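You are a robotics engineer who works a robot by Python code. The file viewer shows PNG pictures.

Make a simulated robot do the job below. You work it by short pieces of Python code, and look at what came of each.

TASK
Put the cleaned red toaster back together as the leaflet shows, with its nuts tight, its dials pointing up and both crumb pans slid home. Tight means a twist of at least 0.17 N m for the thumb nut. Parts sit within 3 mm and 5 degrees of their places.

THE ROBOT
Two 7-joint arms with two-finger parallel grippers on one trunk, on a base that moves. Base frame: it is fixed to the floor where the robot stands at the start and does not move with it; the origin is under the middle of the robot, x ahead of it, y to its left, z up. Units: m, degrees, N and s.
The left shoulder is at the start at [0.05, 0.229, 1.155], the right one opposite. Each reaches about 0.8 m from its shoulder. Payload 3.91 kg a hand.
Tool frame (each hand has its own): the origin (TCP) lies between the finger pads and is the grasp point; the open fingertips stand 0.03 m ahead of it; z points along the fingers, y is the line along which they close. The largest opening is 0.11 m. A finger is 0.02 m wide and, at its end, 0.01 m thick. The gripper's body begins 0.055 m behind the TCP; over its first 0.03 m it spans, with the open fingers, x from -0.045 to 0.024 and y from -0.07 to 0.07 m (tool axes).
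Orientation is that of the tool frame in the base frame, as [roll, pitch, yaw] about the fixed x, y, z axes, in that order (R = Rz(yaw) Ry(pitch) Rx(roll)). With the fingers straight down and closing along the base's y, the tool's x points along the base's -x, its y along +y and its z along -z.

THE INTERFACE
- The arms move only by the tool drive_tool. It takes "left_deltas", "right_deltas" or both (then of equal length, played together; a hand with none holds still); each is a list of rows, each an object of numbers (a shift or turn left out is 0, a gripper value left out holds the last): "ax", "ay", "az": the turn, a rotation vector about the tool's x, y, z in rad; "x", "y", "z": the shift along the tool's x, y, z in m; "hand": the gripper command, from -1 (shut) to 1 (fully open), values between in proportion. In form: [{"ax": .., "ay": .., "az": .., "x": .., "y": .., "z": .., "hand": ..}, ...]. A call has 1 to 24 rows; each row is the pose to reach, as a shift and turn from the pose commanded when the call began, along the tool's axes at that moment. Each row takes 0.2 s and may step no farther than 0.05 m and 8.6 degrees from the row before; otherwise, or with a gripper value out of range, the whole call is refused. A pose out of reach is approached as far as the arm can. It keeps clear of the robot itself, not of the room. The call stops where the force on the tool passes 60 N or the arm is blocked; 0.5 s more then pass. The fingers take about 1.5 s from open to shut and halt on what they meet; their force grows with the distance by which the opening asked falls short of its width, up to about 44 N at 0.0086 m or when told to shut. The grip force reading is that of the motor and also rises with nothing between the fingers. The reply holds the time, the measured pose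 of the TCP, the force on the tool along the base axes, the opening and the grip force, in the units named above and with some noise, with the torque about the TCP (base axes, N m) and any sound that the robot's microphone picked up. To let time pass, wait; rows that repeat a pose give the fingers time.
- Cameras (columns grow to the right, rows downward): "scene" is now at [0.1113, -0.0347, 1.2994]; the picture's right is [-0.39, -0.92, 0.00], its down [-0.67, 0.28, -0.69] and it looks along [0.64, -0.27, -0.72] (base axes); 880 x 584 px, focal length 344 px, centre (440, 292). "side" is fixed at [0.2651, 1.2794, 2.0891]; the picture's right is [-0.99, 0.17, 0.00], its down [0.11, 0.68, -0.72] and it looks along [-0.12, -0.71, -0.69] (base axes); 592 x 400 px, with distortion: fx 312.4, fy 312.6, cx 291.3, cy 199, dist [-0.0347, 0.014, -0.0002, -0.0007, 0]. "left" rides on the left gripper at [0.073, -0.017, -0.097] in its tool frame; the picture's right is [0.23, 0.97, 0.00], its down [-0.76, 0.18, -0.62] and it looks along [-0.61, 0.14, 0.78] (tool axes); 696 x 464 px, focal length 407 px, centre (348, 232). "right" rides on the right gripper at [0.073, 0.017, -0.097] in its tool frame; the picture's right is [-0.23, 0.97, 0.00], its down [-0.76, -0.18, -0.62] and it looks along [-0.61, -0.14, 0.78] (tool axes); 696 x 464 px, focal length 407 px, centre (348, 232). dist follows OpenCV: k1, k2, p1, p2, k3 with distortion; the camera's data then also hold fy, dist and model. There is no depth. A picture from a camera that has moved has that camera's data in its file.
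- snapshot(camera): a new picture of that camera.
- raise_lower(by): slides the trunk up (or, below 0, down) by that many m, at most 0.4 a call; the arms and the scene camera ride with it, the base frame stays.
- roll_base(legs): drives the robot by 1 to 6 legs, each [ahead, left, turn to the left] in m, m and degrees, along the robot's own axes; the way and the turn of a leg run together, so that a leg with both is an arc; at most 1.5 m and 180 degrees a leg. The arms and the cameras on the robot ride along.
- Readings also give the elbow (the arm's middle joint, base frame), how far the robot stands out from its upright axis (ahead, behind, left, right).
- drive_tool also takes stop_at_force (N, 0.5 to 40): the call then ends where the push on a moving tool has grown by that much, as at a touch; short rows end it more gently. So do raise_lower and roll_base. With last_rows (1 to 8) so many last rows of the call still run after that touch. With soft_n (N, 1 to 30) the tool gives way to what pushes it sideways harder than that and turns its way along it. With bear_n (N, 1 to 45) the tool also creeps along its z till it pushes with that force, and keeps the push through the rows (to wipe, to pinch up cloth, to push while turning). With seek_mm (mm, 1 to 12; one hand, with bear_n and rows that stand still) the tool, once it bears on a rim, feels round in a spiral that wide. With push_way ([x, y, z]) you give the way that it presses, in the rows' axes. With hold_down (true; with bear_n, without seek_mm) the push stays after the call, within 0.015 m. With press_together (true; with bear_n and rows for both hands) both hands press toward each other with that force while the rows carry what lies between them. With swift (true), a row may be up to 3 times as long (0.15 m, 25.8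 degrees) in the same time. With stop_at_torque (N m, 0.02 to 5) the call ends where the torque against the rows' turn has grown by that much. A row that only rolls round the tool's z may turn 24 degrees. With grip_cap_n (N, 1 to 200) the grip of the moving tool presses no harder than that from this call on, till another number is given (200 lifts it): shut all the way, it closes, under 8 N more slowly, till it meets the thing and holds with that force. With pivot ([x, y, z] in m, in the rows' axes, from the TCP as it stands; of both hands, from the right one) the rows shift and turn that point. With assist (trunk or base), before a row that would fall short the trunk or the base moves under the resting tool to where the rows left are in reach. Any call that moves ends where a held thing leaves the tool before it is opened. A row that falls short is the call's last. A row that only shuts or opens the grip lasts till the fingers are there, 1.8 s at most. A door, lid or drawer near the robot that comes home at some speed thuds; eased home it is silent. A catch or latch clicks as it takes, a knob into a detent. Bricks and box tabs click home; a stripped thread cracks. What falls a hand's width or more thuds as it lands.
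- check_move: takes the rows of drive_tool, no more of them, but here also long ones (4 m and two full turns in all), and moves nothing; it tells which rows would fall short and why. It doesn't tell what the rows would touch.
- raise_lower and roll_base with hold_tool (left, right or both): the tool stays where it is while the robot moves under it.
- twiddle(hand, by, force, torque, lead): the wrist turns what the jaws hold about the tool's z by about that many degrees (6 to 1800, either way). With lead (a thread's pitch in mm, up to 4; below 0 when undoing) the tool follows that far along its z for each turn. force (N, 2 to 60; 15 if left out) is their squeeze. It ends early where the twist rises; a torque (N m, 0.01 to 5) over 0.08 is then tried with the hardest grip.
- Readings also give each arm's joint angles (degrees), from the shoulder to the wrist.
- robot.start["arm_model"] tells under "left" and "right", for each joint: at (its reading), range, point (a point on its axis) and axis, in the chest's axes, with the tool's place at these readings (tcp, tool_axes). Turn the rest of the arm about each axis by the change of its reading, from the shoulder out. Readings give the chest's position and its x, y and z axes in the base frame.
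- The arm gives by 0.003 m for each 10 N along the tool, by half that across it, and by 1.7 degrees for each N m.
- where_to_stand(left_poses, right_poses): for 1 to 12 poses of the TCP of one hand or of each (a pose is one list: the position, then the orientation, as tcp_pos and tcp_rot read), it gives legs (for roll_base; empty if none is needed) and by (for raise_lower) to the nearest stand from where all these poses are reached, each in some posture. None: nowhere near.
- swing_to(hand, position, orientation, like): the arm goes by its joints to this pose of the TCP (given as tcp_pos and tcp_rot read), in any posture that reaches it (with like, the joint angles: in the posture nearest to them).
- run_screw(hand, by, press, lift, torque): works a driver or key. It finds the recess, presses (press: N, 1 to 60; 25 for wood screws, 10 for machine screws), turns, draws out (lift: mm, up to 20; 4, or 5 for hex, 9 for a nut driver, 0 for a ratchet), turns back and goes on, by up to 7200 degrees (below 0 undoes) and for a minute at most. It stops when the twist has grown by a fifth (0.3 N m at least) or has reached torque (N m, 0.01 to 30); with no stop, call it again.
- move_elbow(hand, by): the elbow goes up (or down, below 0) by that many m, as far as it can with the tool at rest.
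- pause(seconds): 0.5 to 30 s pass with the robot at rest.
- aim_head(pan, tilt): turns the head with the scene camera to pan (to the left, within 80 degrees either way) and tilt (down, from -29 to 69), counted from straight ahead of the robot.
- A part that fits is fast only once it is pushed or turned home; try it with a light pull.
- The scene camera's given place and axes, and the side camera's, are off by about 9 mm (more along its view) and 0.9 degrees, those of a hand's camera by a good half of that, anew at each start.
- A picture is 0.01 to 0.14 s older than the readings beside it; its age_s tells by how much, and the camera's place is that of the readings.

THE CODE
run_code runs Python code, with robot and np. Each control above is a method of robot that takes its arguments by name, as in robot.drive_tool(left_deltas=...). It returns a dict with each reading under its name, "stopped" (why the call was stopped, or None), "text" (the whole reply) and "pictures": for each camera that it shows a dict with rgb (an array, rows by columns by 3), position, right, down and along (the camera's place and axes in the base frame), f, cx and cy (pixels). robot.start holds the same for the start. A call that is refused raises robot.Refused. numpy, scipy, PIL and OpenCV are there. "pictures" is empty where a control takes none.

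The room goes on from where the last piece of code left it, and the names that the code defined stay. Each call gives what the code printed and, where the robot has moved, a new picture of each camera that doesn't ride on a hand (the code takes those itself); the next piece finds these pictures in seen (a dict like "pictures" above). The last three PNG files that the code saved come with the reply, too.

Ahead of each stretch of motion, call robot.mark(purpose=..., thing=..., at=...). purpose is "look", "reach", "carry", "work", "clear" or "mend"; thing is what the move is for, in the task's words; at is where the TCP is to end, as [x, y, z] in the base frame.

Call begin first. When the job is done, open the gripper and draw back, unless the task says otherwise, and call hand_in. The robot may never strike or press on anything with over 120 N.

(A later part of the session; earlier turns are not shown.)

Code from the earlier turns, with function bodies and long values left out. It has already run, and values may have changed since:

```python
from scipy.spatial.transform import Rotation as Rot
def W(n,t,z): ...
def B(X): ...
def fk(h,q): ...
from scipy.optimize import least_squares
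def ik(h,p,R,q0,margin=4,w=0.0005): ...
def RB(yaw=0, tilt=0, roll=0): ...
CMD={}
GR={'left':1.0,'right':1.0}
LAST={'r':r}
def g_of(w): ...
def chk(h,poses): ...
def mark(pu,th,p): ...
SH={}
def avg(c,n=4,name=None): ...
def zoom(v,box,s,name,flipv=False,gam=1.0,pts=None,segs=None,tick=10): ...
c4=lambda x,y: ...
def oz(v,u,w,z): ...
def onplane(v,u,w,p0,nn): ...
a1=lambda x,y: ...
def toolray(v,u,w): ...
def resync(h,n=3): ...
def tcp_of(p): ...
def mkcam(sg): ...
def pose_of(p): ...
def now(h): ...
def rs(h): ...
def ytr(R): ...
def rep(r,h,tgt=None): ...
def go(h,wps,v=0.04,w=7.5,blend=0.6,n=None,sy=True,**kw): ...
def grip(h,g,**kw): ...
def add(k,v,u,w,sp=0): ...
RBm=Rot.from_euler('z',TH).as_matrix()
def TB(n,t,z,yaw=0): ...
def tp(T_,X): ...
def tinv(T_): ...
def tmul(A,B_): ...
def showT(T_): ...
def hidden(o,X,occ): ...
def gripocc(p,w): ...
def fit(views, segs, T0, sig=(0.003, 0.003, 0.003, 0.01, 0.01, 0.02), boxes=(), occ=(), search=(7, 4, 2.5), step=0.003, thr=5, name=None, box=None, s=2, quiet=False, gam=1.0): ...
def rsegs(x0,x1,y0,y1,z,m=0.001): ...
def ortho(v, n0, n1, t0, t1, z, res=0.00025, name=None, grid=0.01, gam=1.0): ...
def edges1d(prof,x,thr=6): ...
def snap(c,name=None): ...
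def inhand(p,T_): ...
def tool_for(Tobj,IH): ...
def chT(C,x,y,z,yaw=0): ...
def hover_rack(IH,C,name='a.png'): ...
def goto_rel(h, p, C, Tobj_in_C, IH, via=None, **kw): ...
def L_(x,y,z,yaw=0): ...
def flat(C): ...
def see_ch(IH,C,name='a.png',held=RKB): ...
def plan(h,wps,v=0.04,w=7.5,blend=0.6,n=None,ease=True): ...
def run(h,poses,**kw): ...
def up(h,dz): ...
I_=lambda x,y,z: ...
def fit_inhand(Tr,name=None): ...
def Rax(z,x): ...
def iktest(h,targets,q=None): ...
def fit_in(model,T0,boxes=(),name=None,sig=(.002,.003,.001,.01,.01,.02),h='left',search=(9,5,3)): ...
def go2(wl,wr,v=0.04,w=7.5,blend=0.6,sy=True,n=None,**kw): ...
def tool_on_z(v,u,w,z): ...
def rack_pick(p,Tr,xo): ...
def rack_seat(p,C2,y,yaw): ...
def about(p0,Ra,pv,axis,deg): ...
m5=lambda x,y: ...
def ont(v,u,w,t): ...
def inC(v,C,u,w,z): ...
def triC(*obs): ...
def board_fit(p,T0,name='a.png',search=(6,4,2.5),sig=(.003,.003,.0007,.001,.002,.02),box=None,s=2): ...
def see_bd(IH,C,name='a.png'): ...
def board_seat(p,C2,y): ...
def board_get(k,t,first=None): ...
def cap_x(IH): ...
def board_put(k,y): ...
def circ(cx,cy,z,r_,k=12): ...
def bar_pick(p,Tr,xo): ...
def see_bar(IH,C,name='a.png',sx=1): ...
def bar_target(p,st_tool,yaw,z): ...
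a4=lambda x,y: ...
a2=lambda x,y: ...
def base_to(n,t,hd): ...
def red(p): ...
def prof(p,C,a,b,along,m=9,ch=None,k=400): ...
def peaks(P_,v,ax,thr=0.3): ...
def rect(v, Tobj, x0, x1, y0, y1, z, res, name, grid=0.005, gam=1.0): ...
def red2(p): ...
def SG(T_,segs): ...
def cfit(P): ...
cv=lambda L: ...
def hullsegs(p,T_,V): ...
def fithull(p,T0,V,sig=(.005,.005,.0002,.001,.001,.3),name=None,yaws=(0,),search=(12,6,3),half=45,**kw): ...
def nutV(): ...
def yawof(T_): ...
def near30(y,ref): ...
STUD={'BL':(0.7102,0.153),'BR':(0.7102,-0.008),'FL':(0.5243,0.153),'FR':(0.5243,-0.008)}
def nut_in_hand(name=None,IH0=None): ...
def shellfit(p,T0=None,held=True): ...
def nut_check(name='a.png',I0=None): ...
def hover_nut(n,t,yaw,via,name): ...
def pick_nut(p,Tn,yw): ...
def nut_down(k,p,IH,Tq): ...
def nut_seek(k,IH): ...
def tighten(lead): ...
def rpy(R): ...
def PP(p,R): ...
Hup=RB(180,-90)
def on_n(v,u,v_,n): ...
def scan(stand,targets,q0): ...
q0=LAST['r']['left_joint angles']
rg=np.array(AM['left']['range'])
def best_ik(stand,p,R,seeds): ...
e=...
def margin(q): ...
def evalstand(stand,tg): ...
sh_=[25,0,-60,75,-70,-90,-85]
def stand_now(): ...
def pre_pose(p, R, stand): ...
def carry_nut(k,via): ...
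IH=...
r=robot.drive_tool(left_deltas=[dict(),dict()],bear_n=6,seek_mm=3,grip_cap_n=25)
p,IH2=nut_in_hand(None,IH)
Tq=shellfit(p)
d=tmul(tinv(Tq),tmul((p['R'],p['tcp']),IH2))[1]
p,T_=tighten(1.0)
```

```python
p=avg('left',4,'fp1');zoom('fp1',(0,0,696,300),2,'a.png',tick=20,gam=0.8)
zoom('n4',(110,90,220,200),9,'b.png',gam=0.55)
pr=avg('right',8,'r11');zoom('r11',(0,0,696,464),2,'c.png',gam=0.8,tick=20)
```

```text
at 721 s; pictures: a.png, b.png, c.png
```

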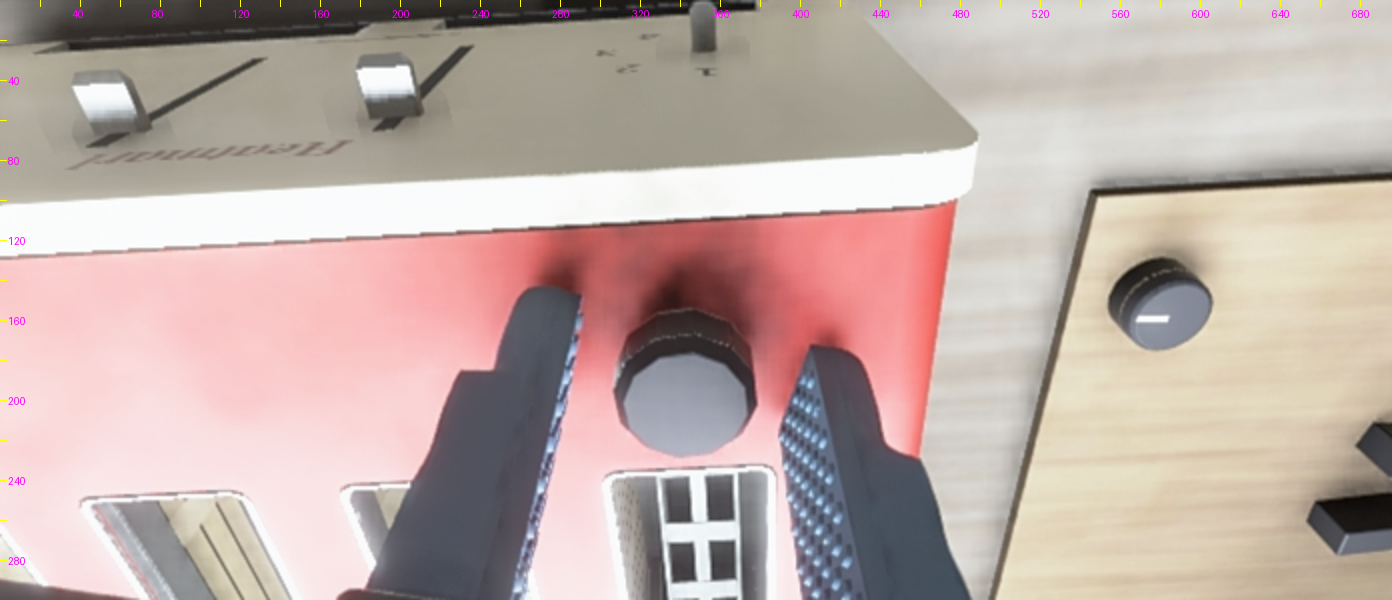

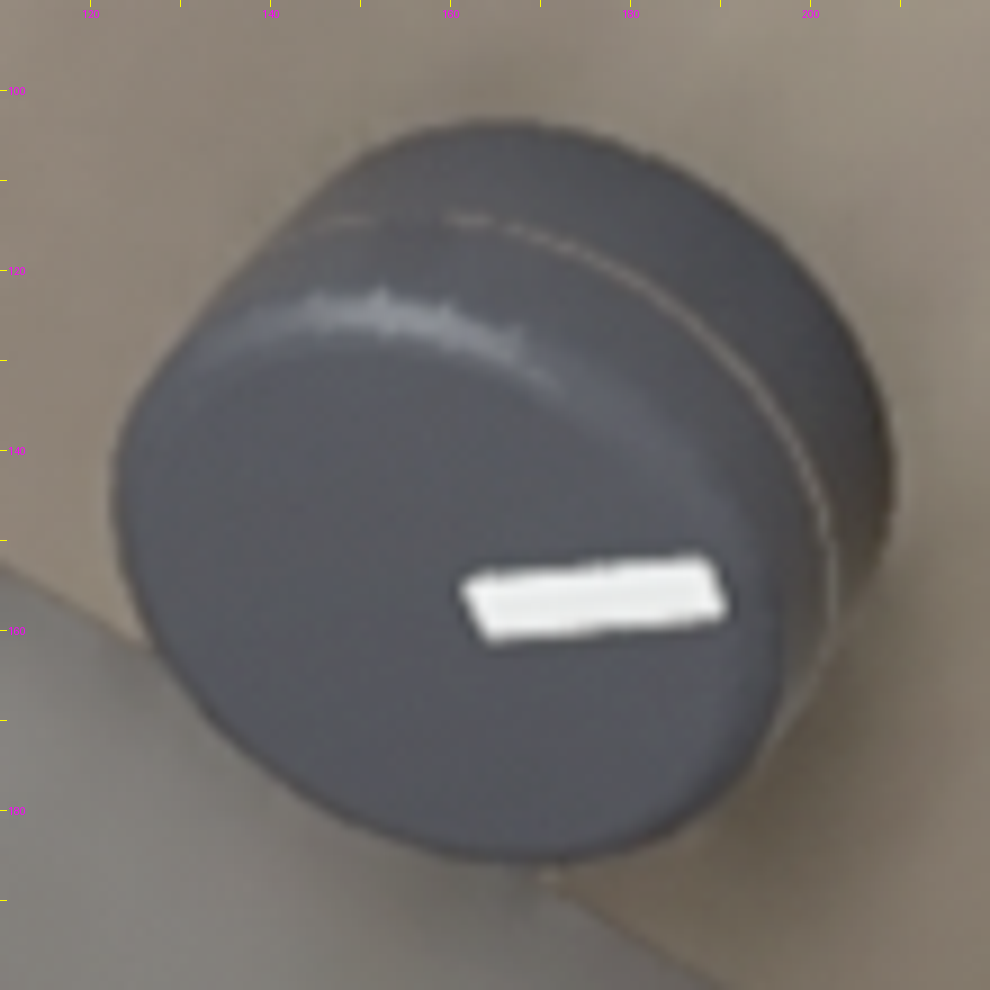

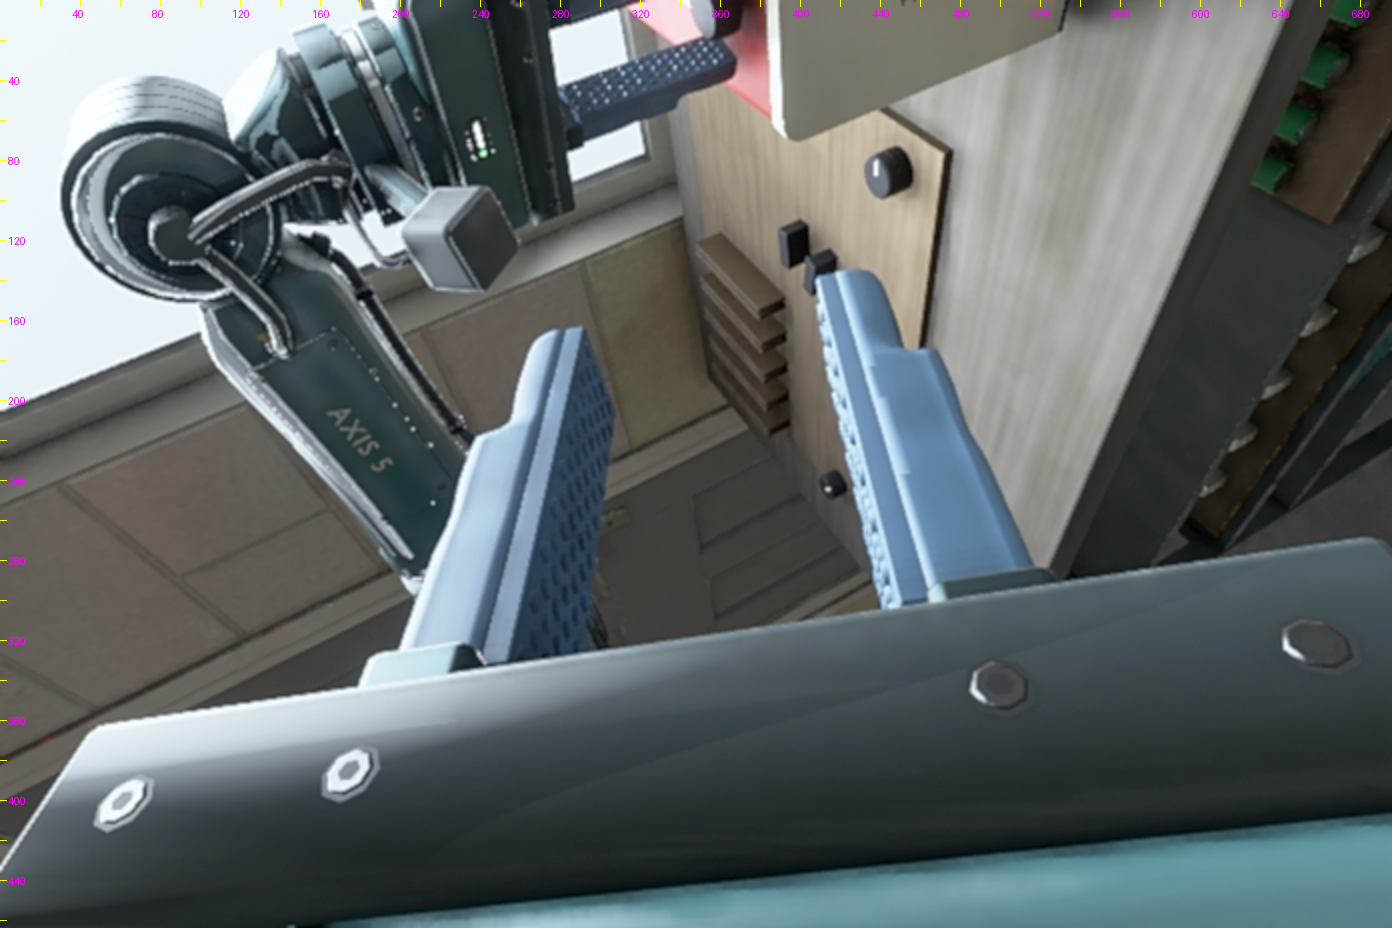

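```python
zoom('fp1',(330,0,375,45),20,'a.png',gam=0.8,tick=5)
zoom('fp1',(160,10,240,80),12,'b.png',gam=0.8,tick=5)
cv=lambda L:[(110+x/9,90+y/9) for x,y in L]
bot=cv([(400,143),(500,120),(600,135),(700,180),(800,262),(870,370),(897,470)])
seam=cv([(340,221),(480,218),(600,262),(700,335),(780,425),(828,530),(835,600)])
top=cv([(112,490),(135,610),(200,705),(300,785),(420,845),(540,865),(660,838),(740,775)])
for nm,L,zs in [('bot',bot,[0.769]),('seam',seam,[0.777,0.779,0.781]),('top',top,[0.785,0.787,0.789,0.791])]:
    for z in zs: print(nm,z,cfit([oz('n4',u,v,z) for u,v in L]))
a=oz('n4',*cv([(475,608)])[0],0.789);b=oz('n4',*cv([(715,588)])[0],0.789);print(a,b,np.degrees(np.arctan2(*(b-a)[[1,0]])))
a=oz('fp1',584.3,159.3,0.789);b=oz('fp1',568,159.6,0.789);print('dial1',a,b,np.degrees(np.arctan2(*(b-a)[[1,0]])))
print('shaft',oz('fp1',345.5,24,0.8415),oz('fp1',358.5,24,0.8415),oz('fp1',351,0.5,0.8415))
print('stubL',oz('fp1',182,58.5,0.887),oz('fp1',207,57.5,0.887),oz('fp1',178,32,0.887),oz('fp1',203,30,0.887))
```

```text
bot 0.769 (array([0.6446, 0.7306]), np.float64(0.014707595573825982))
seam 0.777 (array([0.6449, 0.7332]), np.float64(0.015424801923528695))
seam 0.779 (array([0.6448, 0.7318]), np.float64(0.015228626437990818))
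seam 0.781 (array([0.6447, 0.7304]), np.float64(0.015032450952388945))
top 0.785 (array([0.6449, 0.7317]), np.float64(0.014511419173018392))
top 0.787 (array([0.6448, 0.7302]), np.float64(0.014316967994087671))
top 0.789 (array([0.6447, 0.7288]), np.float64(0.01412251681504856))
top 0.791 (array([0.6446, 0.7273]), np.float64(0.013928065636047968))
[0.6434 0.729  0.789 ] [0.6359 0.7212 0.789 ] -134.26157411079387
dial1 [0.5943 0.3237 0.789 ] [0.5939 0.312  0.789 ] -92.13511275313708
shaft [0.4878 0.1571 0.8415] [0.4881 0.1631 0.8415] [0.4784 0.1601 0.8415]
stubL [0.4879 0.0948 0.887 ] [0.488  0.1043 0.887 ] [0.4788 0.0961 0.887 ] [0.4786 0.1053 0.887 ]
at 721 s; pictures: a.png, b.png
```

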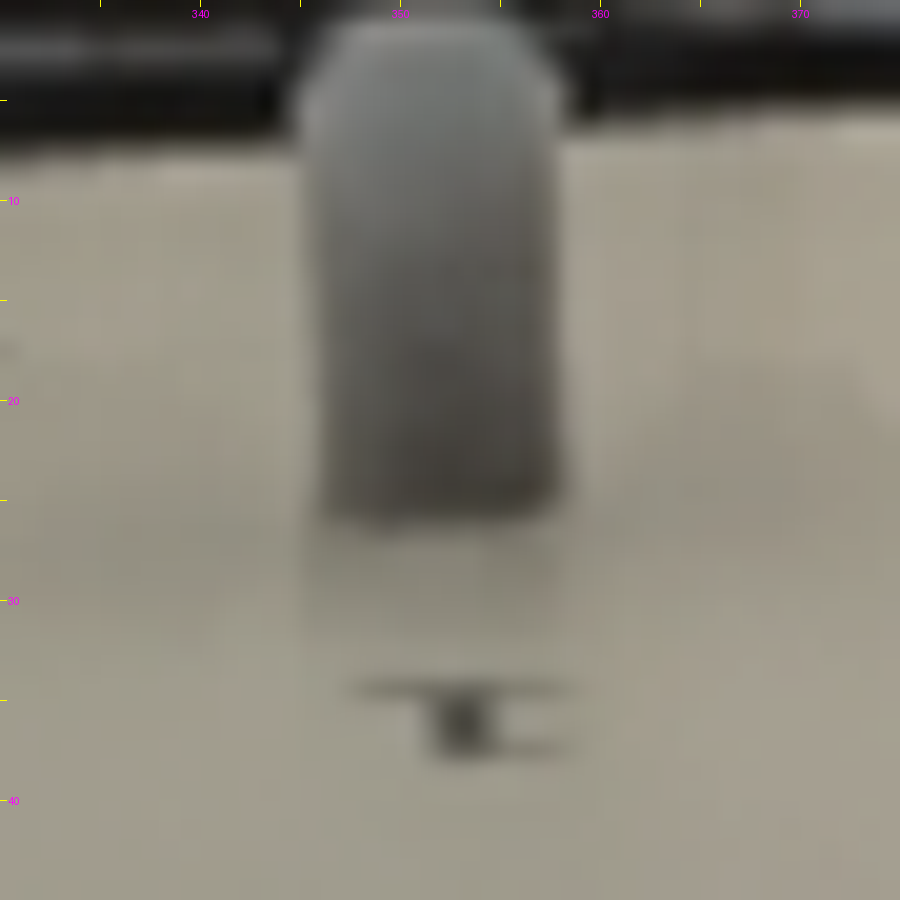

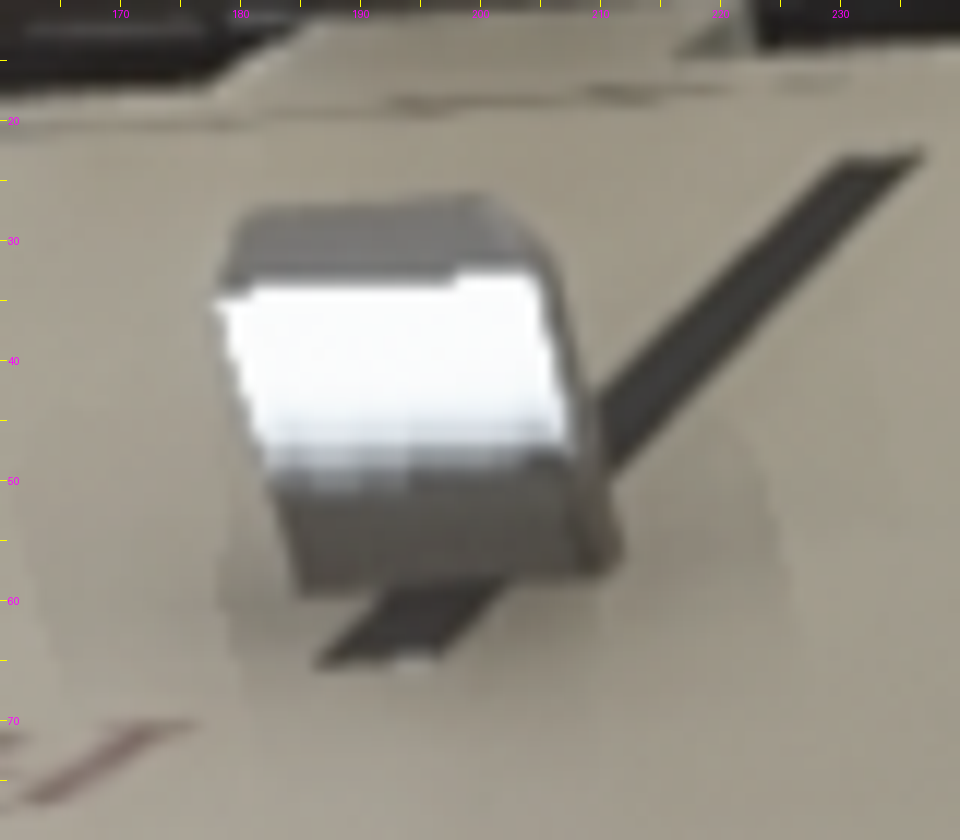

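```python
def dialV():
    V=[]
    for R_,z in[(0.0132,0),(0.0145,-0.0006),(0.015,-0.002),(0.015,-0.020)]:
        V+=[(R_*np.cos(a),R_*np.sin(a),z) for a in np.radians(np.arange(36)*10)]
    return np.array(V)
DV=dialV()
Td=fithull(SH['n4'],TB(0.6447,0.7305,0.789),DV,sig=(.003,.003,.001,.001,.001,.001),name='c.png',half=55)
def hover_part(thing,n,t,yaw,w,via,name,z=0.845,first=0.03):
    rs('left');p0,Ra=CMD['left'];GR['left']=g_of(LAST['r']['left_grip_width'])
    wps=([(p0+[0,0,first],None,None)] if first else [])+via+[(W(n,t,z+0.03),RB(yaw),g_of(w)),(W(n,t,z),None,None)]
    poses=plan('left',wps,v=0.035);c=chk('left',poses)
    if 'every row' not in c['text']: return None
    mark('reach',thing,W(n,t,0.803))
    r=run('left',poses)
    p=avg('left',3,name);zoom(name,(0,0,696,464),2,'a.png',tick=20,gam=0.8);return p
p=hover_part('dial',0.6447,0.7305,46,0.044,[(W(0.56,0.33,0.985),RB(10),None),(W(0.63,0.64,0.92),RB(40),None)],'d2')
if p: Td=fithull(p,TB(0.6447,0.7305,0.789),DV,sig=(.005,.005,.0003,.001,.001,.001),name='b.png',half=55,search=(16,8,4))
```

```text
hull [0.645  0.7338 0.7836] rx,ry,yaw [-0.   -0.01 -0.  ] 0.86
check: every row is in reach
left at [0.6458 0.7303 0.8439] yaw,tilt,roll [46.22  0.32 -0.14] F [0.6 0.2 0.7] M [ 0.01 -0.02  0.02] w 0.0445 gf 0.0 q [  68  107 -107   68  -68   58 -124] t 725.7 err [ 1.1 -0.2 -1.1]
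hull [0.6468 0.7313 0.7875] rx,ry,yaw [ 0.01 -0.02  0.  ] 0.6
at 726 s; pictures: scene, side, c.png, a.png, b.png
```

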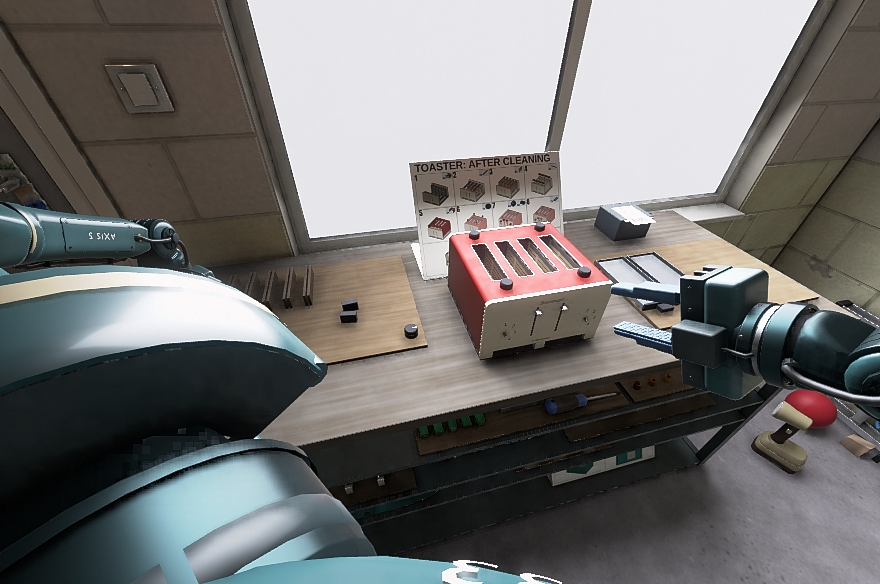

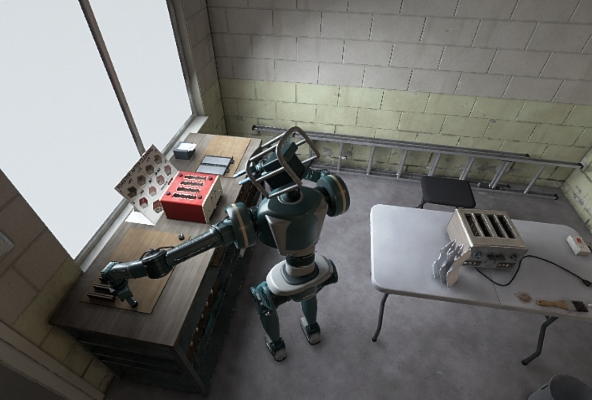

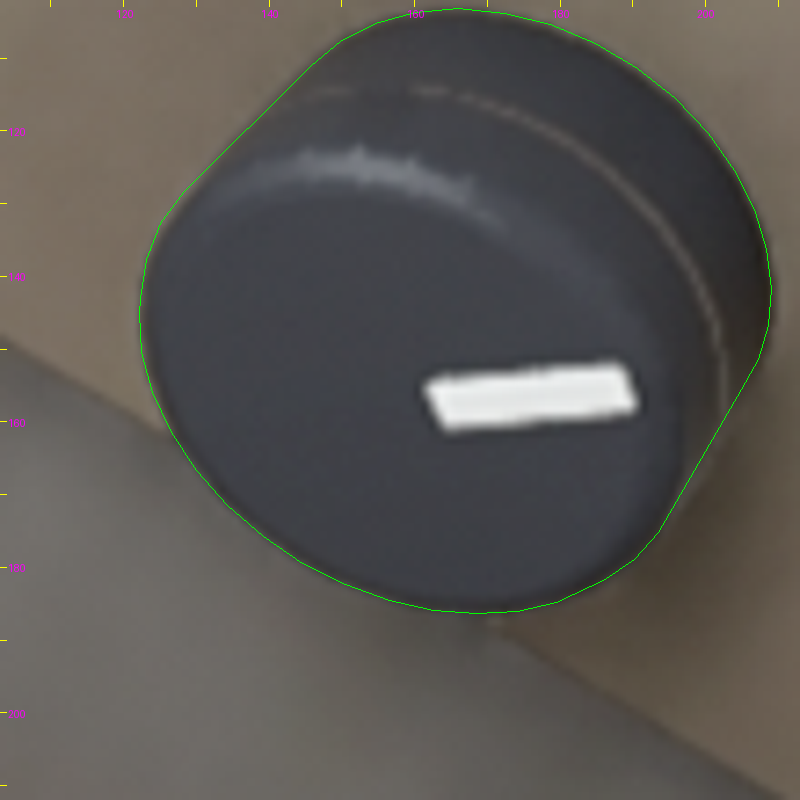

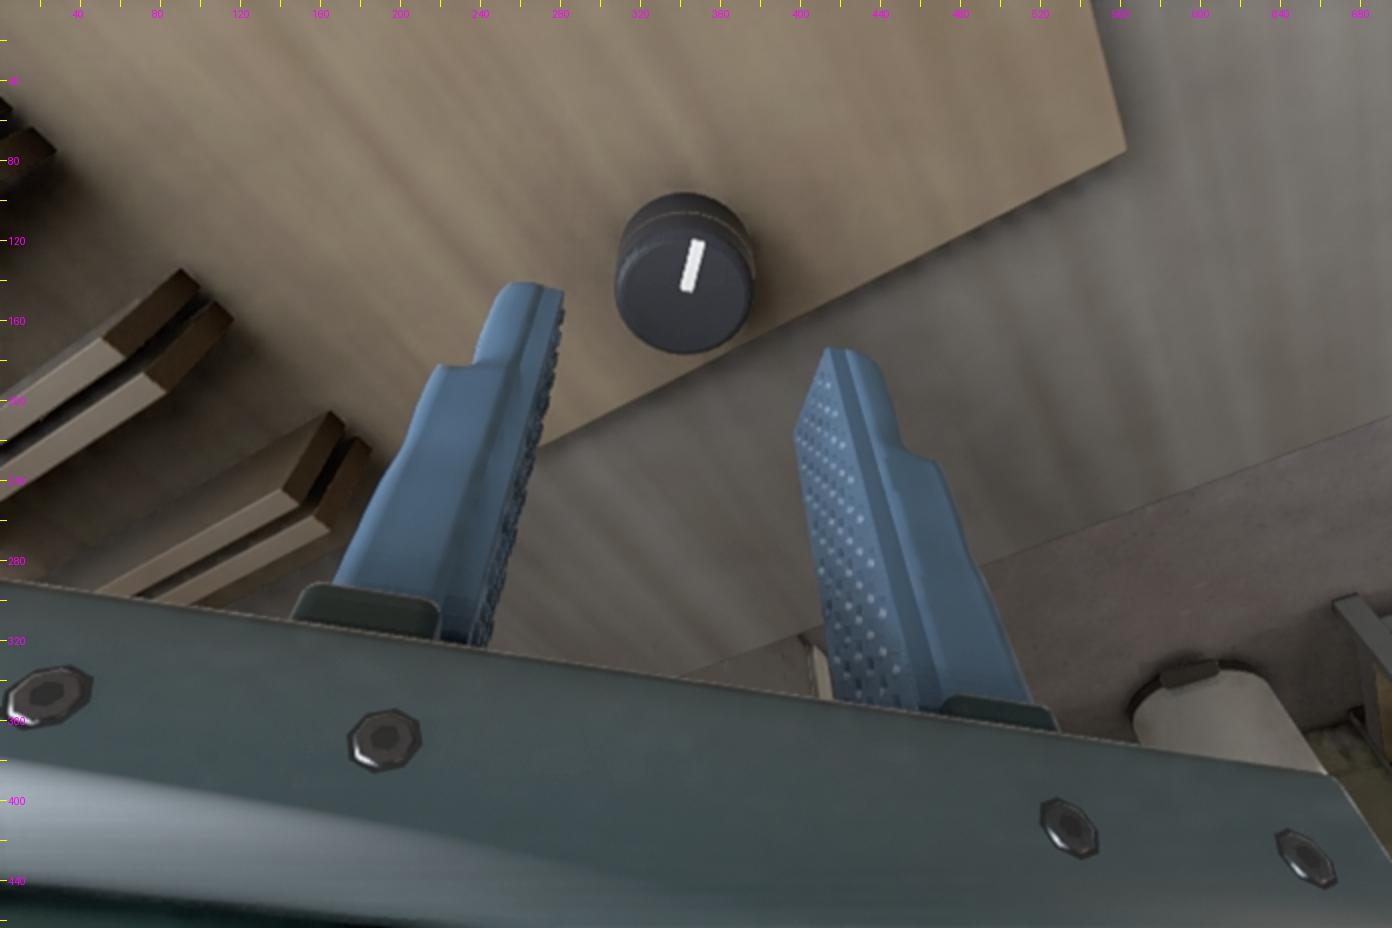

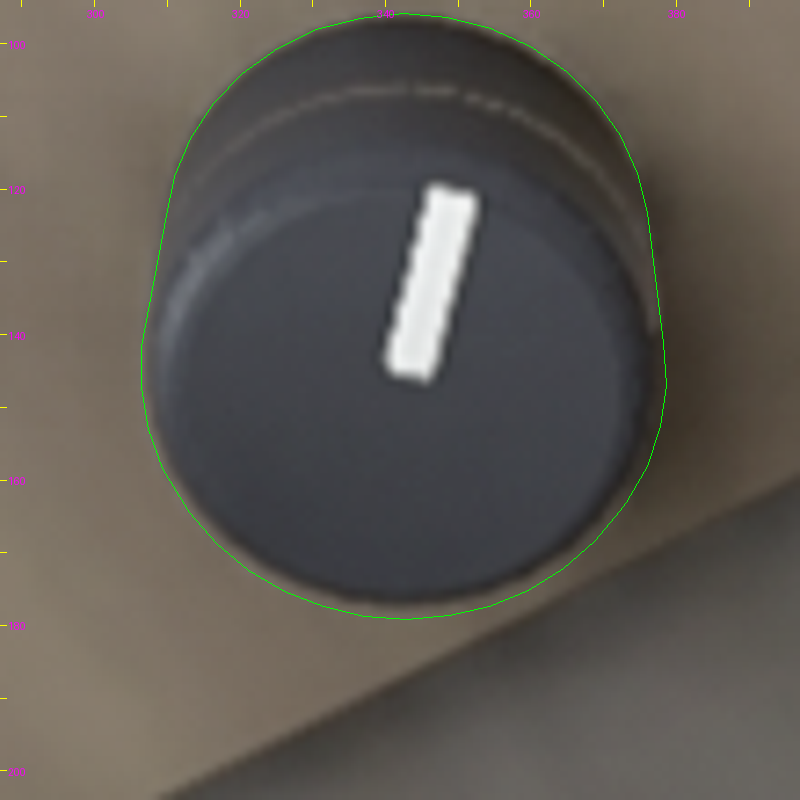

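```python
import io,contextlib
def dialV(R0_=0.0146,h=0.019):
    V=[]
    for R_,z in[(R0_-0.002,0),(R0_-0.0006,-0.0006),(R0_,-0.002),(R0_,-h)]:
        V+=[(R_*np.cos(a),R_*np.sin(a),z) for a in np.radians(np.arange(36)*10)]
    return np.array(V)
for R_ in(0.0142,0.0145,0.0148):
    for h in(0.018,0.019,0.020,0.021):
        o=io.StringIO()
        with contextlib.redirect_stdout(o):
            for v in('n4','d2'): fithull(SH[v],TB(0.646,0.731,0.769+h),dialV(R_,h),sig=(.003,.003,.00003,.0001,.0001,.001),search=(5,3))
        print(R_,h,[ (l[5:28],l.split()[-1]) for l in o.getvalue().splitlines()])
def pointer(p,T_):
    a=rect(p,T_,-0.013,0.013,-0.013,0.013,0,0.0001,None).astype(float).mean(2)
    yy,xx=np.mgrid[:a.shape[0],:a.shape[1]];X=0.013-(yy+.5)*1e-4;Y=0.013-(xx+.5)*1e-4
    m=(np.hypot(X,Y)<0.0128);lo=np.median(a[m]);hi=np.percentile(a[m],99);w=np.clip((a-lo)/(hi-lo)-0.35,0,0.4)*m
    cx,cy=(w*X).sum()/w.sum(),(w*Y).sum()/w.sum();C=np.cov(np.c_[(X-cx).ravel(),(Y-cy).ravel()].T,aweights=w.ravel());e,V=np.linalg.eigh(C);d=V[:,1]*np.sign(V[:,1]@[cx,cy])
    ang=np.degrees(np.arctan2(d[1],d[0]));print('pointer axis',round(ang,1),'centroid',round(np.degrees(np.arctan2(cy,cx)),1),round(np.hypot(cx,cy),4));return ang
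```

```text
0.0142 0.018 [('[0.645 0.73  0.787] rx,', '0.53'), ('[0.6471 0.7317 0.787 ] ', '0.5')]
0.0142 0.019 [('[0.6451 0.7302 0.788 ] ', '0.59'), ('[0.6467 0.7301 0.788 ] ', '0.63')]
0.0142 0.02 [('[0.6449 0.7301 0.789 ] ', '0.77'), ('[0.6466 0.7301 0.789 ] ', '0.74')]
0.0142 0.021 [('[0.6447 0.7296 0.79  ] ', '0.78'), ('[0.6463 0.73   0.79  ] ', '0.84')]
0.0145 0.018 [('[0.6449 0.7304 0.787 ] ', '0.62'), ('[0.6467 0.7304 0.787 ] ', '0.62')]
0.0145 0.019 [('[0.6448 0.7305 0.788 ] ', '0.79'), ('[0.6466 0.7305 0.788 ] ', '0.78')]
0.0145 0.02 [('[0.6448 0.7301 0.789 ] ', '0.83'), ('[0.6464 0.7303 0.789 ] ', '0.86')]
0.0145 0.021 [('[0.6447 0.7292 0.79  ] ', '0.57'), ('[0.646  0.7299 0.79  ] ', '0.68')]
0.0148 0.018 [('[0.6447 0.7309 0.787 ] ', '0.78'), ('[0.6466 0.7309 0.787 ] ', '0.82')]
0.0148 0.019 [('[0.6447 0.7305 0.788 ] ', '0.84'), ('[0.6465 0.7306 0.788 ] ', '0.84')]
0.0148 0.02 [('[0.6447 0.7305 0.789 ] ', '0.64'), ('[0.6461 0.7303 0.789 ] ', '0.64')]
0.0148 0.021 [('[0.6447 0.7307 0.79  ] ', '0.55'), ('[0.6465 0.7307 0.79  ] ', '0.5')]
at 726 s; pictures: none, as the robot has not moved
```

```python
DV=dialV(0.0145,0.020)
def fit_dial(p,T0,name=None,sig=(.004,.004,.0001,.0005,.0005,.001),search=(9,5,3)):
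    T_=fithull(p,T0,DV,sig=sig,search=search,name=name,half=60)
    a=pointer(p,T_);return (T_[0]@Rot.from_euler('z',a,degrees=True).as_matrix(),T_[1])
def pick_dial(p,Td):
    yw=(yawof(Td)+180+180)%360-180;print('yaw',yw)
    CMD['left']=(p['tcp'],p['R']);R=RB(yw);c=B(Td[1]-R@np.array([-0.0018,0.0009,0]))
    r=go('left',[(W(c[0],c[1],0.822),R),(W(c[0],c[1],0.803),None)],v=0.012,sy=False,stop_at_force=3)
    if r['stopped']: return False
    q=avg('left',2,'g');T_=fit_dial(q,Td);d=inhand(q,T_)[1]-[-0.0018,0.0009,0];print('offset',d)
    if max(abs(d[:2]))>0.004: return False
    sh=dict(x=float(d[0]),y=float(d[1]))
    r=robot.drive_tool(left_deltas=[dict(sh,hand=g_of(0.036)),dict(sh,hand=-1)],grip_cap_n=35);LAST['r']=r;GR['left']=-1;rep(r,'left')
    q=avg('left',3,'dg');T_=fit_dial(q,T_,'a.png');IH=inhand(q,T_);print('in hand',IH[1],'pointer',np.round(IH[0][:,0],3))
    return IH
Td=fit_dial(SH['d2'],TB(0.6464,0.7303,0.789));print(showT(Td))
IHD=pick_dial(SH['d2'],Td)
```

```text
hull [0.6464 0.7304 0.7889] rx,ry,yaw [ 0.  0. -0.] 0.86
pointer axis -134.0 centroid -134.4 0.007
[0.6464 0.7304 0.7889] rx,ry,yaw [  -0.      0.   -133.96]
yaw 46.04275261342352
left at [0.6448 0.729  0.8045] yaw,tilt,roll [46.18 -0.45  0.17] F [-0.6  0.5  0.8] M [-0.05  0.03 -0.01] w 0.0445 gf 0.1 q [  72  102 -118   64  -61   52 -128] t 728.0 err [-1.   0.6  1.5]
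hull [0.6466 0.7315 0.7889] rx,ry,yaw [  -0.      0.   -133.95] 1.04
pointer axis 0.0 centroid 0.7 0.007
offset [-0.0013 -0.0005  0.0156]
left at [0.6433 0.7288 0.8051] yaw,tilt,roll [45.99 -0.34  0.09] F [-0.2 -0.2  2.6] M [-0.06 -0.    0.04] w 0.0288 gf 35.0 q [  72  102 -118   64  -61   52 -128] t 729.1 
hull [0.6446 0.731  0.7888] rx,ry,yaw [  -0.      0.   -133.92] 1.31
pointer axis 0.8 centroid 0.6 0.0073
in hand [-0.0026  0.0006  0.0163] pointer [ 1.    -0.015  0.006]
at 729 s; pictures: scene, side, a.png
```

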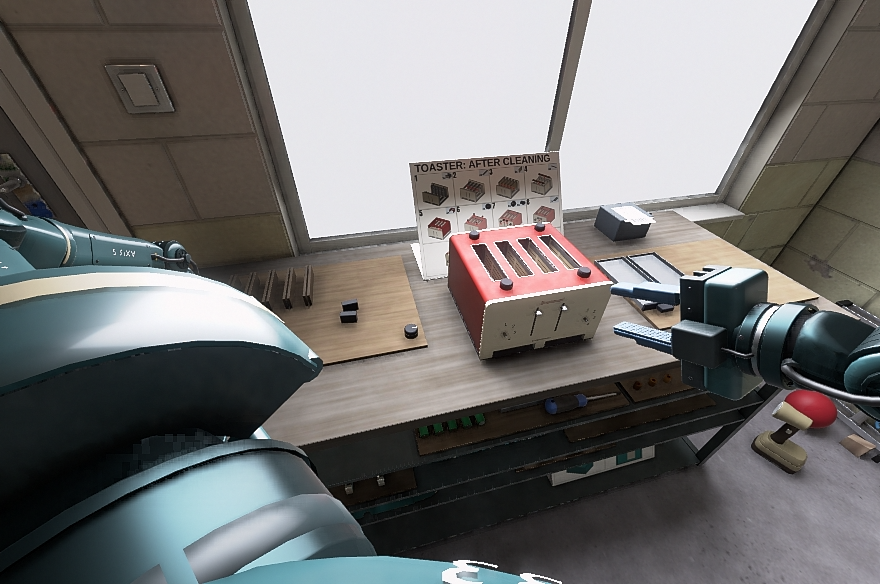

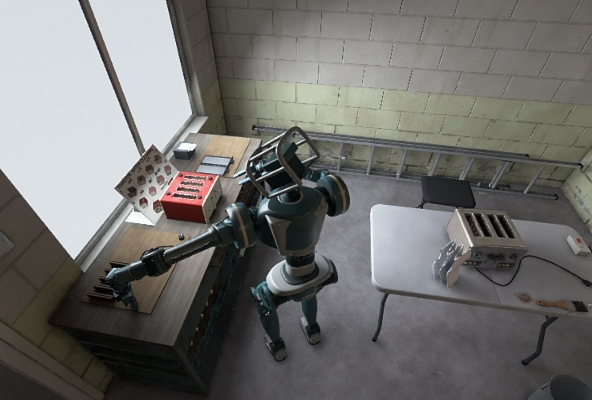

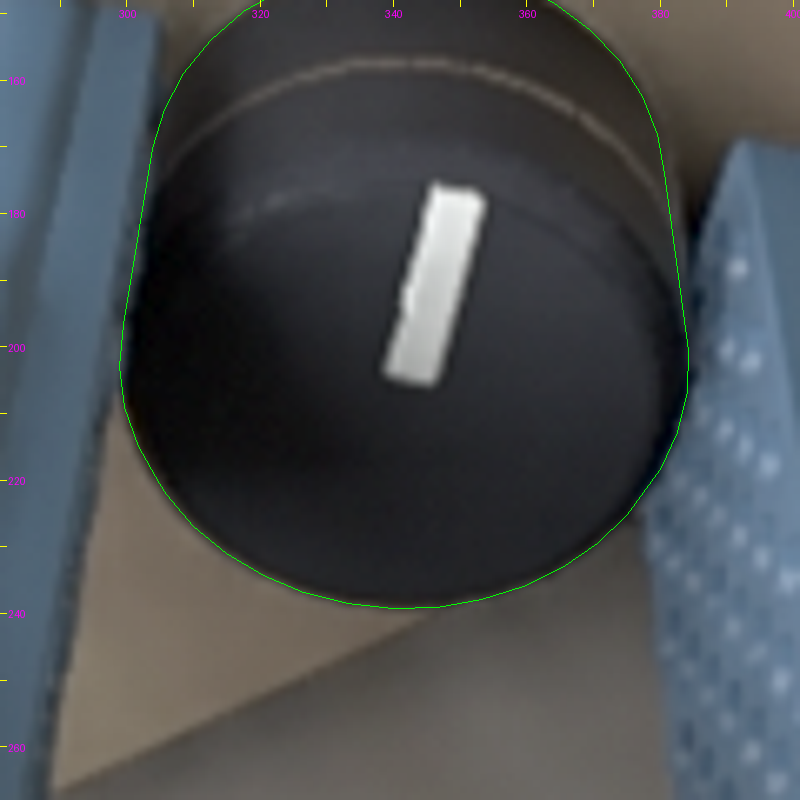

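```python
def chest():
    r=LAST['r'];return np.array(r['chest axes']).T,np.array(r['chest position'])
def fkw(q):
    Rc,C=chest();p,R,pts=fk('left',np.array(q,float));return Rc@p+C,Rc@R,pts@Rc.T+C
def ikw(p,R,q0,margin=10):
    Rc,C=chest();return ik('left',Rc.T@(p-C),Rc.T@R,np.array(q0,float),margin=margin)
q0=np.array(LAST['r']['left_joint angles']);print(q0,B(fkw(q0)[0]),B(now('left')[0]))
qa,e=ikw(W(0.635,0.70,0.90),RB(46),q0);print(np.round(qa),e)
qb,e=ikw(W(0.39,0.16,0.8415),Hup,sh_);print(np.round(qb),e)
for f in np.linspace(0,1,11):
    p,R,pts=fkw(qa+f*(qb-qa));print(round(f,1),B(p).round(3),'z',(RBm.T@R)[:,2].round(2),'cam',B(p+R@np.array([0.073,-0.017,-0.097])).round(2),'wrist',B(pts[5]).round(2),'elbow',B(pts[3]).round(2))
```

```text
Traceback (most recent call last):
  File "code139", line 7, in <module>
    q0=np.array(LAST['r']['left_joint angles']);print(q0,B(fkw(q0)[0]),B(now('left')[0]))
                                                           ~~~^^^^
  File "code139", line 4, in fkw
    Rc,C=chest();p,R,pts=fk('left',np.array(q,float));return Rc@p+C,Rc@R,pts@Rc.T+C
                 ^^^^^^^
ValueError: too many values to unpack (expected 3)
at 729 s; pictures: none, as the robot has not moved
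```

```python
o=fk('left',q0);print([np.shape(x) for x in o])
def fkw(q):
    Rc,C=chest();o=fk('left',np.array(q,float));return Rc@o[0]+C,Rc@o[1],o[2]@Rc.T+C
print(q0,B(fkw(q0)[0]),B(now('left')[0]))
qa,e=ikw(W(0.635,0.70,0.90),RB(46),q0);print(np.round(qa),e)
qb,e=ikw(W(0.39,0.16,0.8415),Hup,sh_);print(np.round(qb),e)
for f in np.linspace(0,1,11):
    p,R,pts=fkw(qa+f*(qb-qa));print(round(f,1),B(p).round(3),'z',(RBm.T@R)[:,2].round(2),'cam',B(p+R@np.array([0.073,-0.017,-0.097])).round(2),'wrist',B(pts[5]).round(2),'elbow',B(pts[3]).round(2))
```

```text
[(3,), (3, 3), (7, 3), (7, 3)]
[  71.7  102.5 -118.1   63.9  -61.2   52.4 -128.2] [0.6437 0.73   0.804 ] [0.6433 0.7288 0.8051]
[  67.  113.  -94.   79.  -75.   67. -116.] 1.4594149726032268e-06
[  18.    8.  -51.   82.  -70. -103.  -87.] 4.2275975696531477e-07
0.0 [0.635 0.7   0.9  ] z [-0.  0. -1.] cam [0.6  0.64 1.  ] wrist [0.63 0.7  1.09] elbow [0.36 0.77 1.2 ]
0.1 [0.691 0.584 0.878] z [ 0.2  -0.16 -0.97] cam [0.63 0.54 0.97] wrist [0.65 0.61 1.06] elbow [0.41 0.73 1.19]
0.2 [0.711 0.457 0.859] z [ 0.32 -0.39 -0.87] cam [0.63 0.44 0.95] wrist [0.65 0.53 1.02] elbow [0.44 0.69 1.16]
0.3 [0.699 0.336 0.849] z [ 0.36 -0.62 -0.7 ] cam [0.61 0.35 0.93] wrist [0.63 0.45 0.98] elbow [0.46 0.65 1.13]
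0.4 [0.663 0.232 0.849] z [ 0.38 -0.8  -0.47] cam [0.57 0.27 0.92] wrist [0.59 0.38 0.94] elbow [0.47 0.61 1.09]
0.5 [0.615 0.154 0.857] z [ 0.4  -0.89 -0.22] cam [0.52 0.21 0.92] wrist [0.54 0.32 0.9 ] elbow [0.46 0.57 1.04]
0.6 [0.567 0.107 0.87 ] z [ 0.48 -0.88  0.02] cam [0.47 0.17 0.92] wrist [0.48 0.27 0.87] elbow [0.44 0.54 1.  ]
0.7 [0.524 0.088 0.879] z [ 0.62 -0.76  0.18] cam [0.43 0.15 0.93] wrist [0.41 0.23 0.84] elbow [0.41 0.51 0.96]
0.8 [0.485 0.095 0.878] z [ 0.79 -0.56  0.24] cam [0.39 0.15 0.93] wrist [0.33 0.2  0.83] elbow [0.37 0.49 0.92]
0.9 [0.443 0.121 0.864] z [ 0.94 -0.3   0.17] cam [0.34 0.16 0.92] wrist [0.26 0.18 0.83] elbow [0.32 0.47 0.89]
1.0 [0.39  0.16  0.842] z [1. 0. 0.] cam [0.29 0.18 0.91] wrist [0.2  0.16 0.84] elbow [0.26 0.45 0.87]
at 729 s; pictures: none, as the robot has not moved
```

```python
def boxd(P,lo,hi):
    d=np.maximum(np.maximum(np.array(lo)-P,P-np.array(hi)),0);ins=np.minimum(np.min(np.minimum(P-np.array(lo),np.array(hi)-P),axis=-1),1)
    return np.where(ins>0,-ins,np.linalg.norm(d,axis=-1))
HP=[((0,0,0.03),0.025),((0,0,-0.02),0.04),((-0.01,0.045,-0.075),0.035),((-0.01,-0.045,-0.075),0.035),((0.075,-0.017,-0.105),0.03),((0,0,-0.14),0.045)]
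def clear(q):
    p,R,pts=fkw(q);P=[p+R@np.array(a) for a,_ in HP]+[pts[5],(pts[5]+pts[3])/2,pts[3]];rad=np.array([r for _,r in HP]+[0.055,0.05,0.06])
    Pb=np.array([B(x) for x in P])
    d1=boxd(Pb,(0.47,-0.065,0.7),(0.75,0.207,0.937))-rad
    d2=boxd(Pb,(0.395,-1,0.5),(1.0,0.85,0.80))-rad
    pr,Rr=now('right');d3=np.min([np.linalg.norm(np.array(P)-(pr+Rr@np.array([0,0,z])),axis=1)-rr for z,rr in[(0.01,0.04),(-0.08,0.085),(-0.18,0.06)]],0)-rad
    C=chest()[1];d4=np.linalg.norm((np.array(P)-C)[:,:2],axis=1)-0.17-rad
    return np.array([d1,d2,d3,d4])
def bez(qa,qb,c1,c2,f): return (1-f)**3*qa+3*f*(1-f)**2*c1+3*f*f*(1-f)*c2+f**3*qb
def jpath(qa,qb,want=0.035):
    fs=np.linspace(0,1,15)[1:-1];ca=np.minimum(clear(qa),want);cb=np.minimum(clear(qb),want)
    def res(x):
        c1=qa+(qb-qa)/3+x[:7];c2=qa+(qb-qa)*2/3+x[7:];o=[x/60];P=[]
        for f in fs:
            q=bez(qa,qb,c1,c2,f);need=np.minimum(want,np.minimum(ca+0.25*f,cb+0.25*(1-f)))
            o.append(np.maximum(need-clear(q),0).ravel()*150);o.append(np.maximum(np.maximum(rg[:,0]+8-q,q-rg[:,1]+8),0)*0.5);P.append(fkw(q)[0])
        o.append(np.diff(np.array([fkw(qa)[0]]+P+[fkw(qb)[0]]),axis=0).ravel()*12)
        return np.concatenate(o)
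    s=least_squares(res,np.zeros(14),diff_step=None,x_scale=10,max_nfev=25);x=s.x
    return lambda f: bez(qa,qb,qa+(qb-qa)/3+x[:7],qa+(qb-qa)*2/3+x[7:],f)
def showpath(Q):
    for f in np.linspace(0,1,11):
        q=Q(f);p,R,pts=fkw(q);print(round(f,1),B(p).round(3),'z',(RBm.T@R)[:,2].round(2),'q',np.round(q),'clr',clear(q).min(1).round(3))
qa,e=ikw(W(0.643,0.727,0.85),RB(46),q0)
qb,e=ikw(W(0.40,0.16,0.8415),Hup,sh_)
Q=jpath(qa,qb);showpath(Q)
```

```text
0.0 [0.643 0.727 0.85 ] z [-0.  0. -1.] q [  69.  108. -106.   70.  -69.   59. -123.] clr [ 0.425 -0.005  0.55   0.3  ]
0.1 [0.656 0.667 0.873] z [ 0.33 -0.17 -0.93] q [  65.  116. -102.   88.  -72.   34. -120.] clr [0.387 0.02  0.523 0.289]
0.2 [0.648 0.576 0.898] z [ 0.52 -0.41 -0.75] q [  59.  118.  -99.  103.  -75.   10. -116.] clr [0.326 0.05  0.452 0.286]
0.3 [0.609 0.476 0.915] z [ 0.54 -0.66 -0.53] q [  52.  114.  -98.  113.  -79.  -13. -113.] clr [0.224 0.074 0.373 0.291]
0.4 [0.549 0.39  0.925] z [ 0.46 -0.85 -0.28] q [  45.  106.  -97.  120.  -82.  -35. -109.] clr [0.133 0.068 0.3   0.277]
0.5 [0.486 0.33  0.932] z [ 0.38 -0.92 -0.01] q [  38.   94.  -95.  122.  -84.  -55. -105.] clr [0.07  0.052 0.24  0.223]
0.6 [0.434 0.289 0.934] z [ 0.4  -0.89  0.22] q [  31.   79.  -92.  121.  -86.  -72. -102.] clr [0.036 0.039 0.179 0.173]
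0.7 [0.399 0.257 0.926] z [ 0.53 -0.76  0.38] q [ 26.  62. -86. 117. -85. -85. -98.] clr [0.037 0.045 0.144 0.115]
0.8 [0.379 0.224 0.911] z [ 0.72 -0.56  0.41] q [ 21.  44. -78. 108. -83. -95. -94.] clr [0.044 0.063 0.13  0.077]
0.9 [0.38  0.188 0.887] z [ 0.91 -0.3   0.29] q [  19.   26.  -66.   97.  -77. -101.  -91.] clr [0.038 0.048 0.109 0.088]
1.0 [0.4   0.16  0.842] z [1. 0. 0.] q [  19.    9.  -50.   82.  -69. -102.  -87.] clr [0.015 0.004 0.084 0.078]
at 729 s; pictures: none, as the robot has not moved
```

```python
def jposes(Q,pre=(),post=(),v=0.035,w=7.3,g=None):
    wps=list(pre)+[(fkw(Q(f))[0],fkw(Q(f))[1],g) for f in np.linspace(0,1,21)[1:]]+list(post)
    return plan('left',wps,v=v,w=w,blend=0.4)
rs('left');p0,Ra=CMD['left']
poses=jposes(Q,pre=[(p0+[0,0,0.04],None)]);print(len(poses))
print(np.degrees(np.linalg.norm(Rot.from_matrix(Ra.T@poses[-1][1]).as_rotvec())))
cc=chk('left',poses)
```

```text
34
147.89585704335937
check: every row is in reach
at 729 s; pictures: scene, side
```

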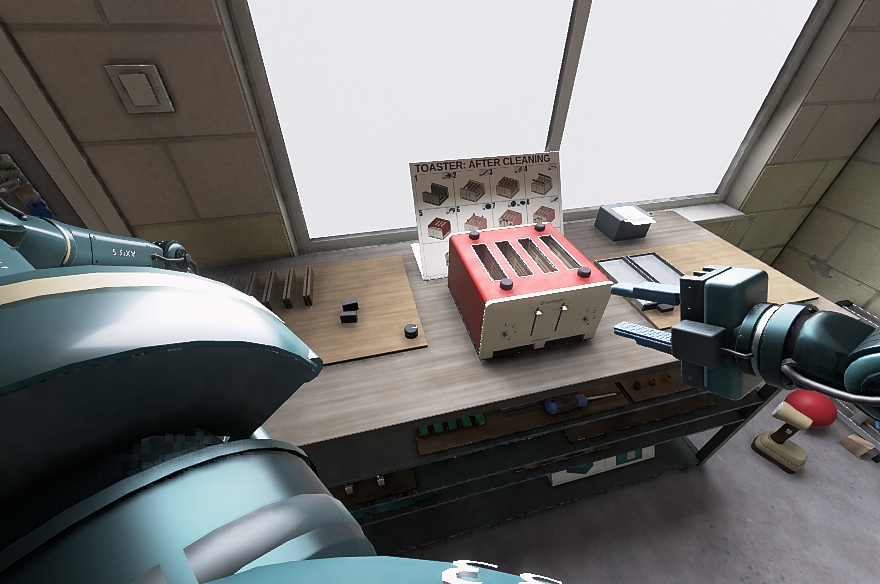

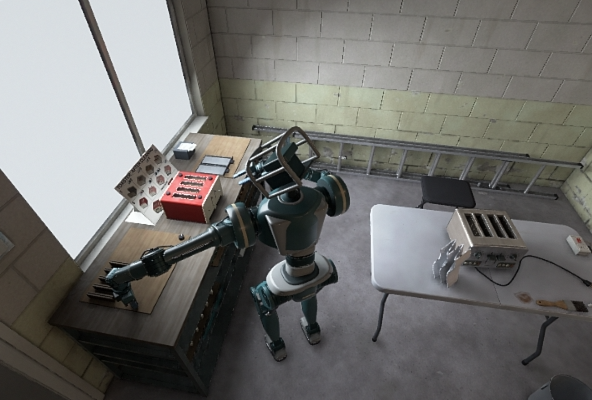

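```python
mark('carry','dial',W(0.452,0.16,0.8415))
r=run('left',poses)
p=avg('left',4,'pd1');zoom('pd1',(0,0,696,464),2,'a.png',tick=20,gam=0.8)
print(B(np.array(r['left_elbow'])),np.round(RBm.T@p['R'],3))
```

```text
left at [0.6492 0.5815 0.8945] yaw,tilt,roll [ 38.22  11.77 -39.06] F [-0.3  0.3  0.4] M [-0.02 -0.01 -0.02] w 0.0061 gf 0.1 q [  74  120 -106  102  -84   18 -113] t 731.4 err [249.3 421.4  53. ]
  > heard: thud
  > stopped in row 10 (left hand): the held thing left the tool; the commanded pose is now the measured one
[0.3314 0.7917 1.1965] [[-0.769 -0.379  0.514]
 [-0.606  0.69  -0.397]
 [-0.204 -0.617 -0.76 ]]
at 731 s; pictures: scene, side, a.png
```

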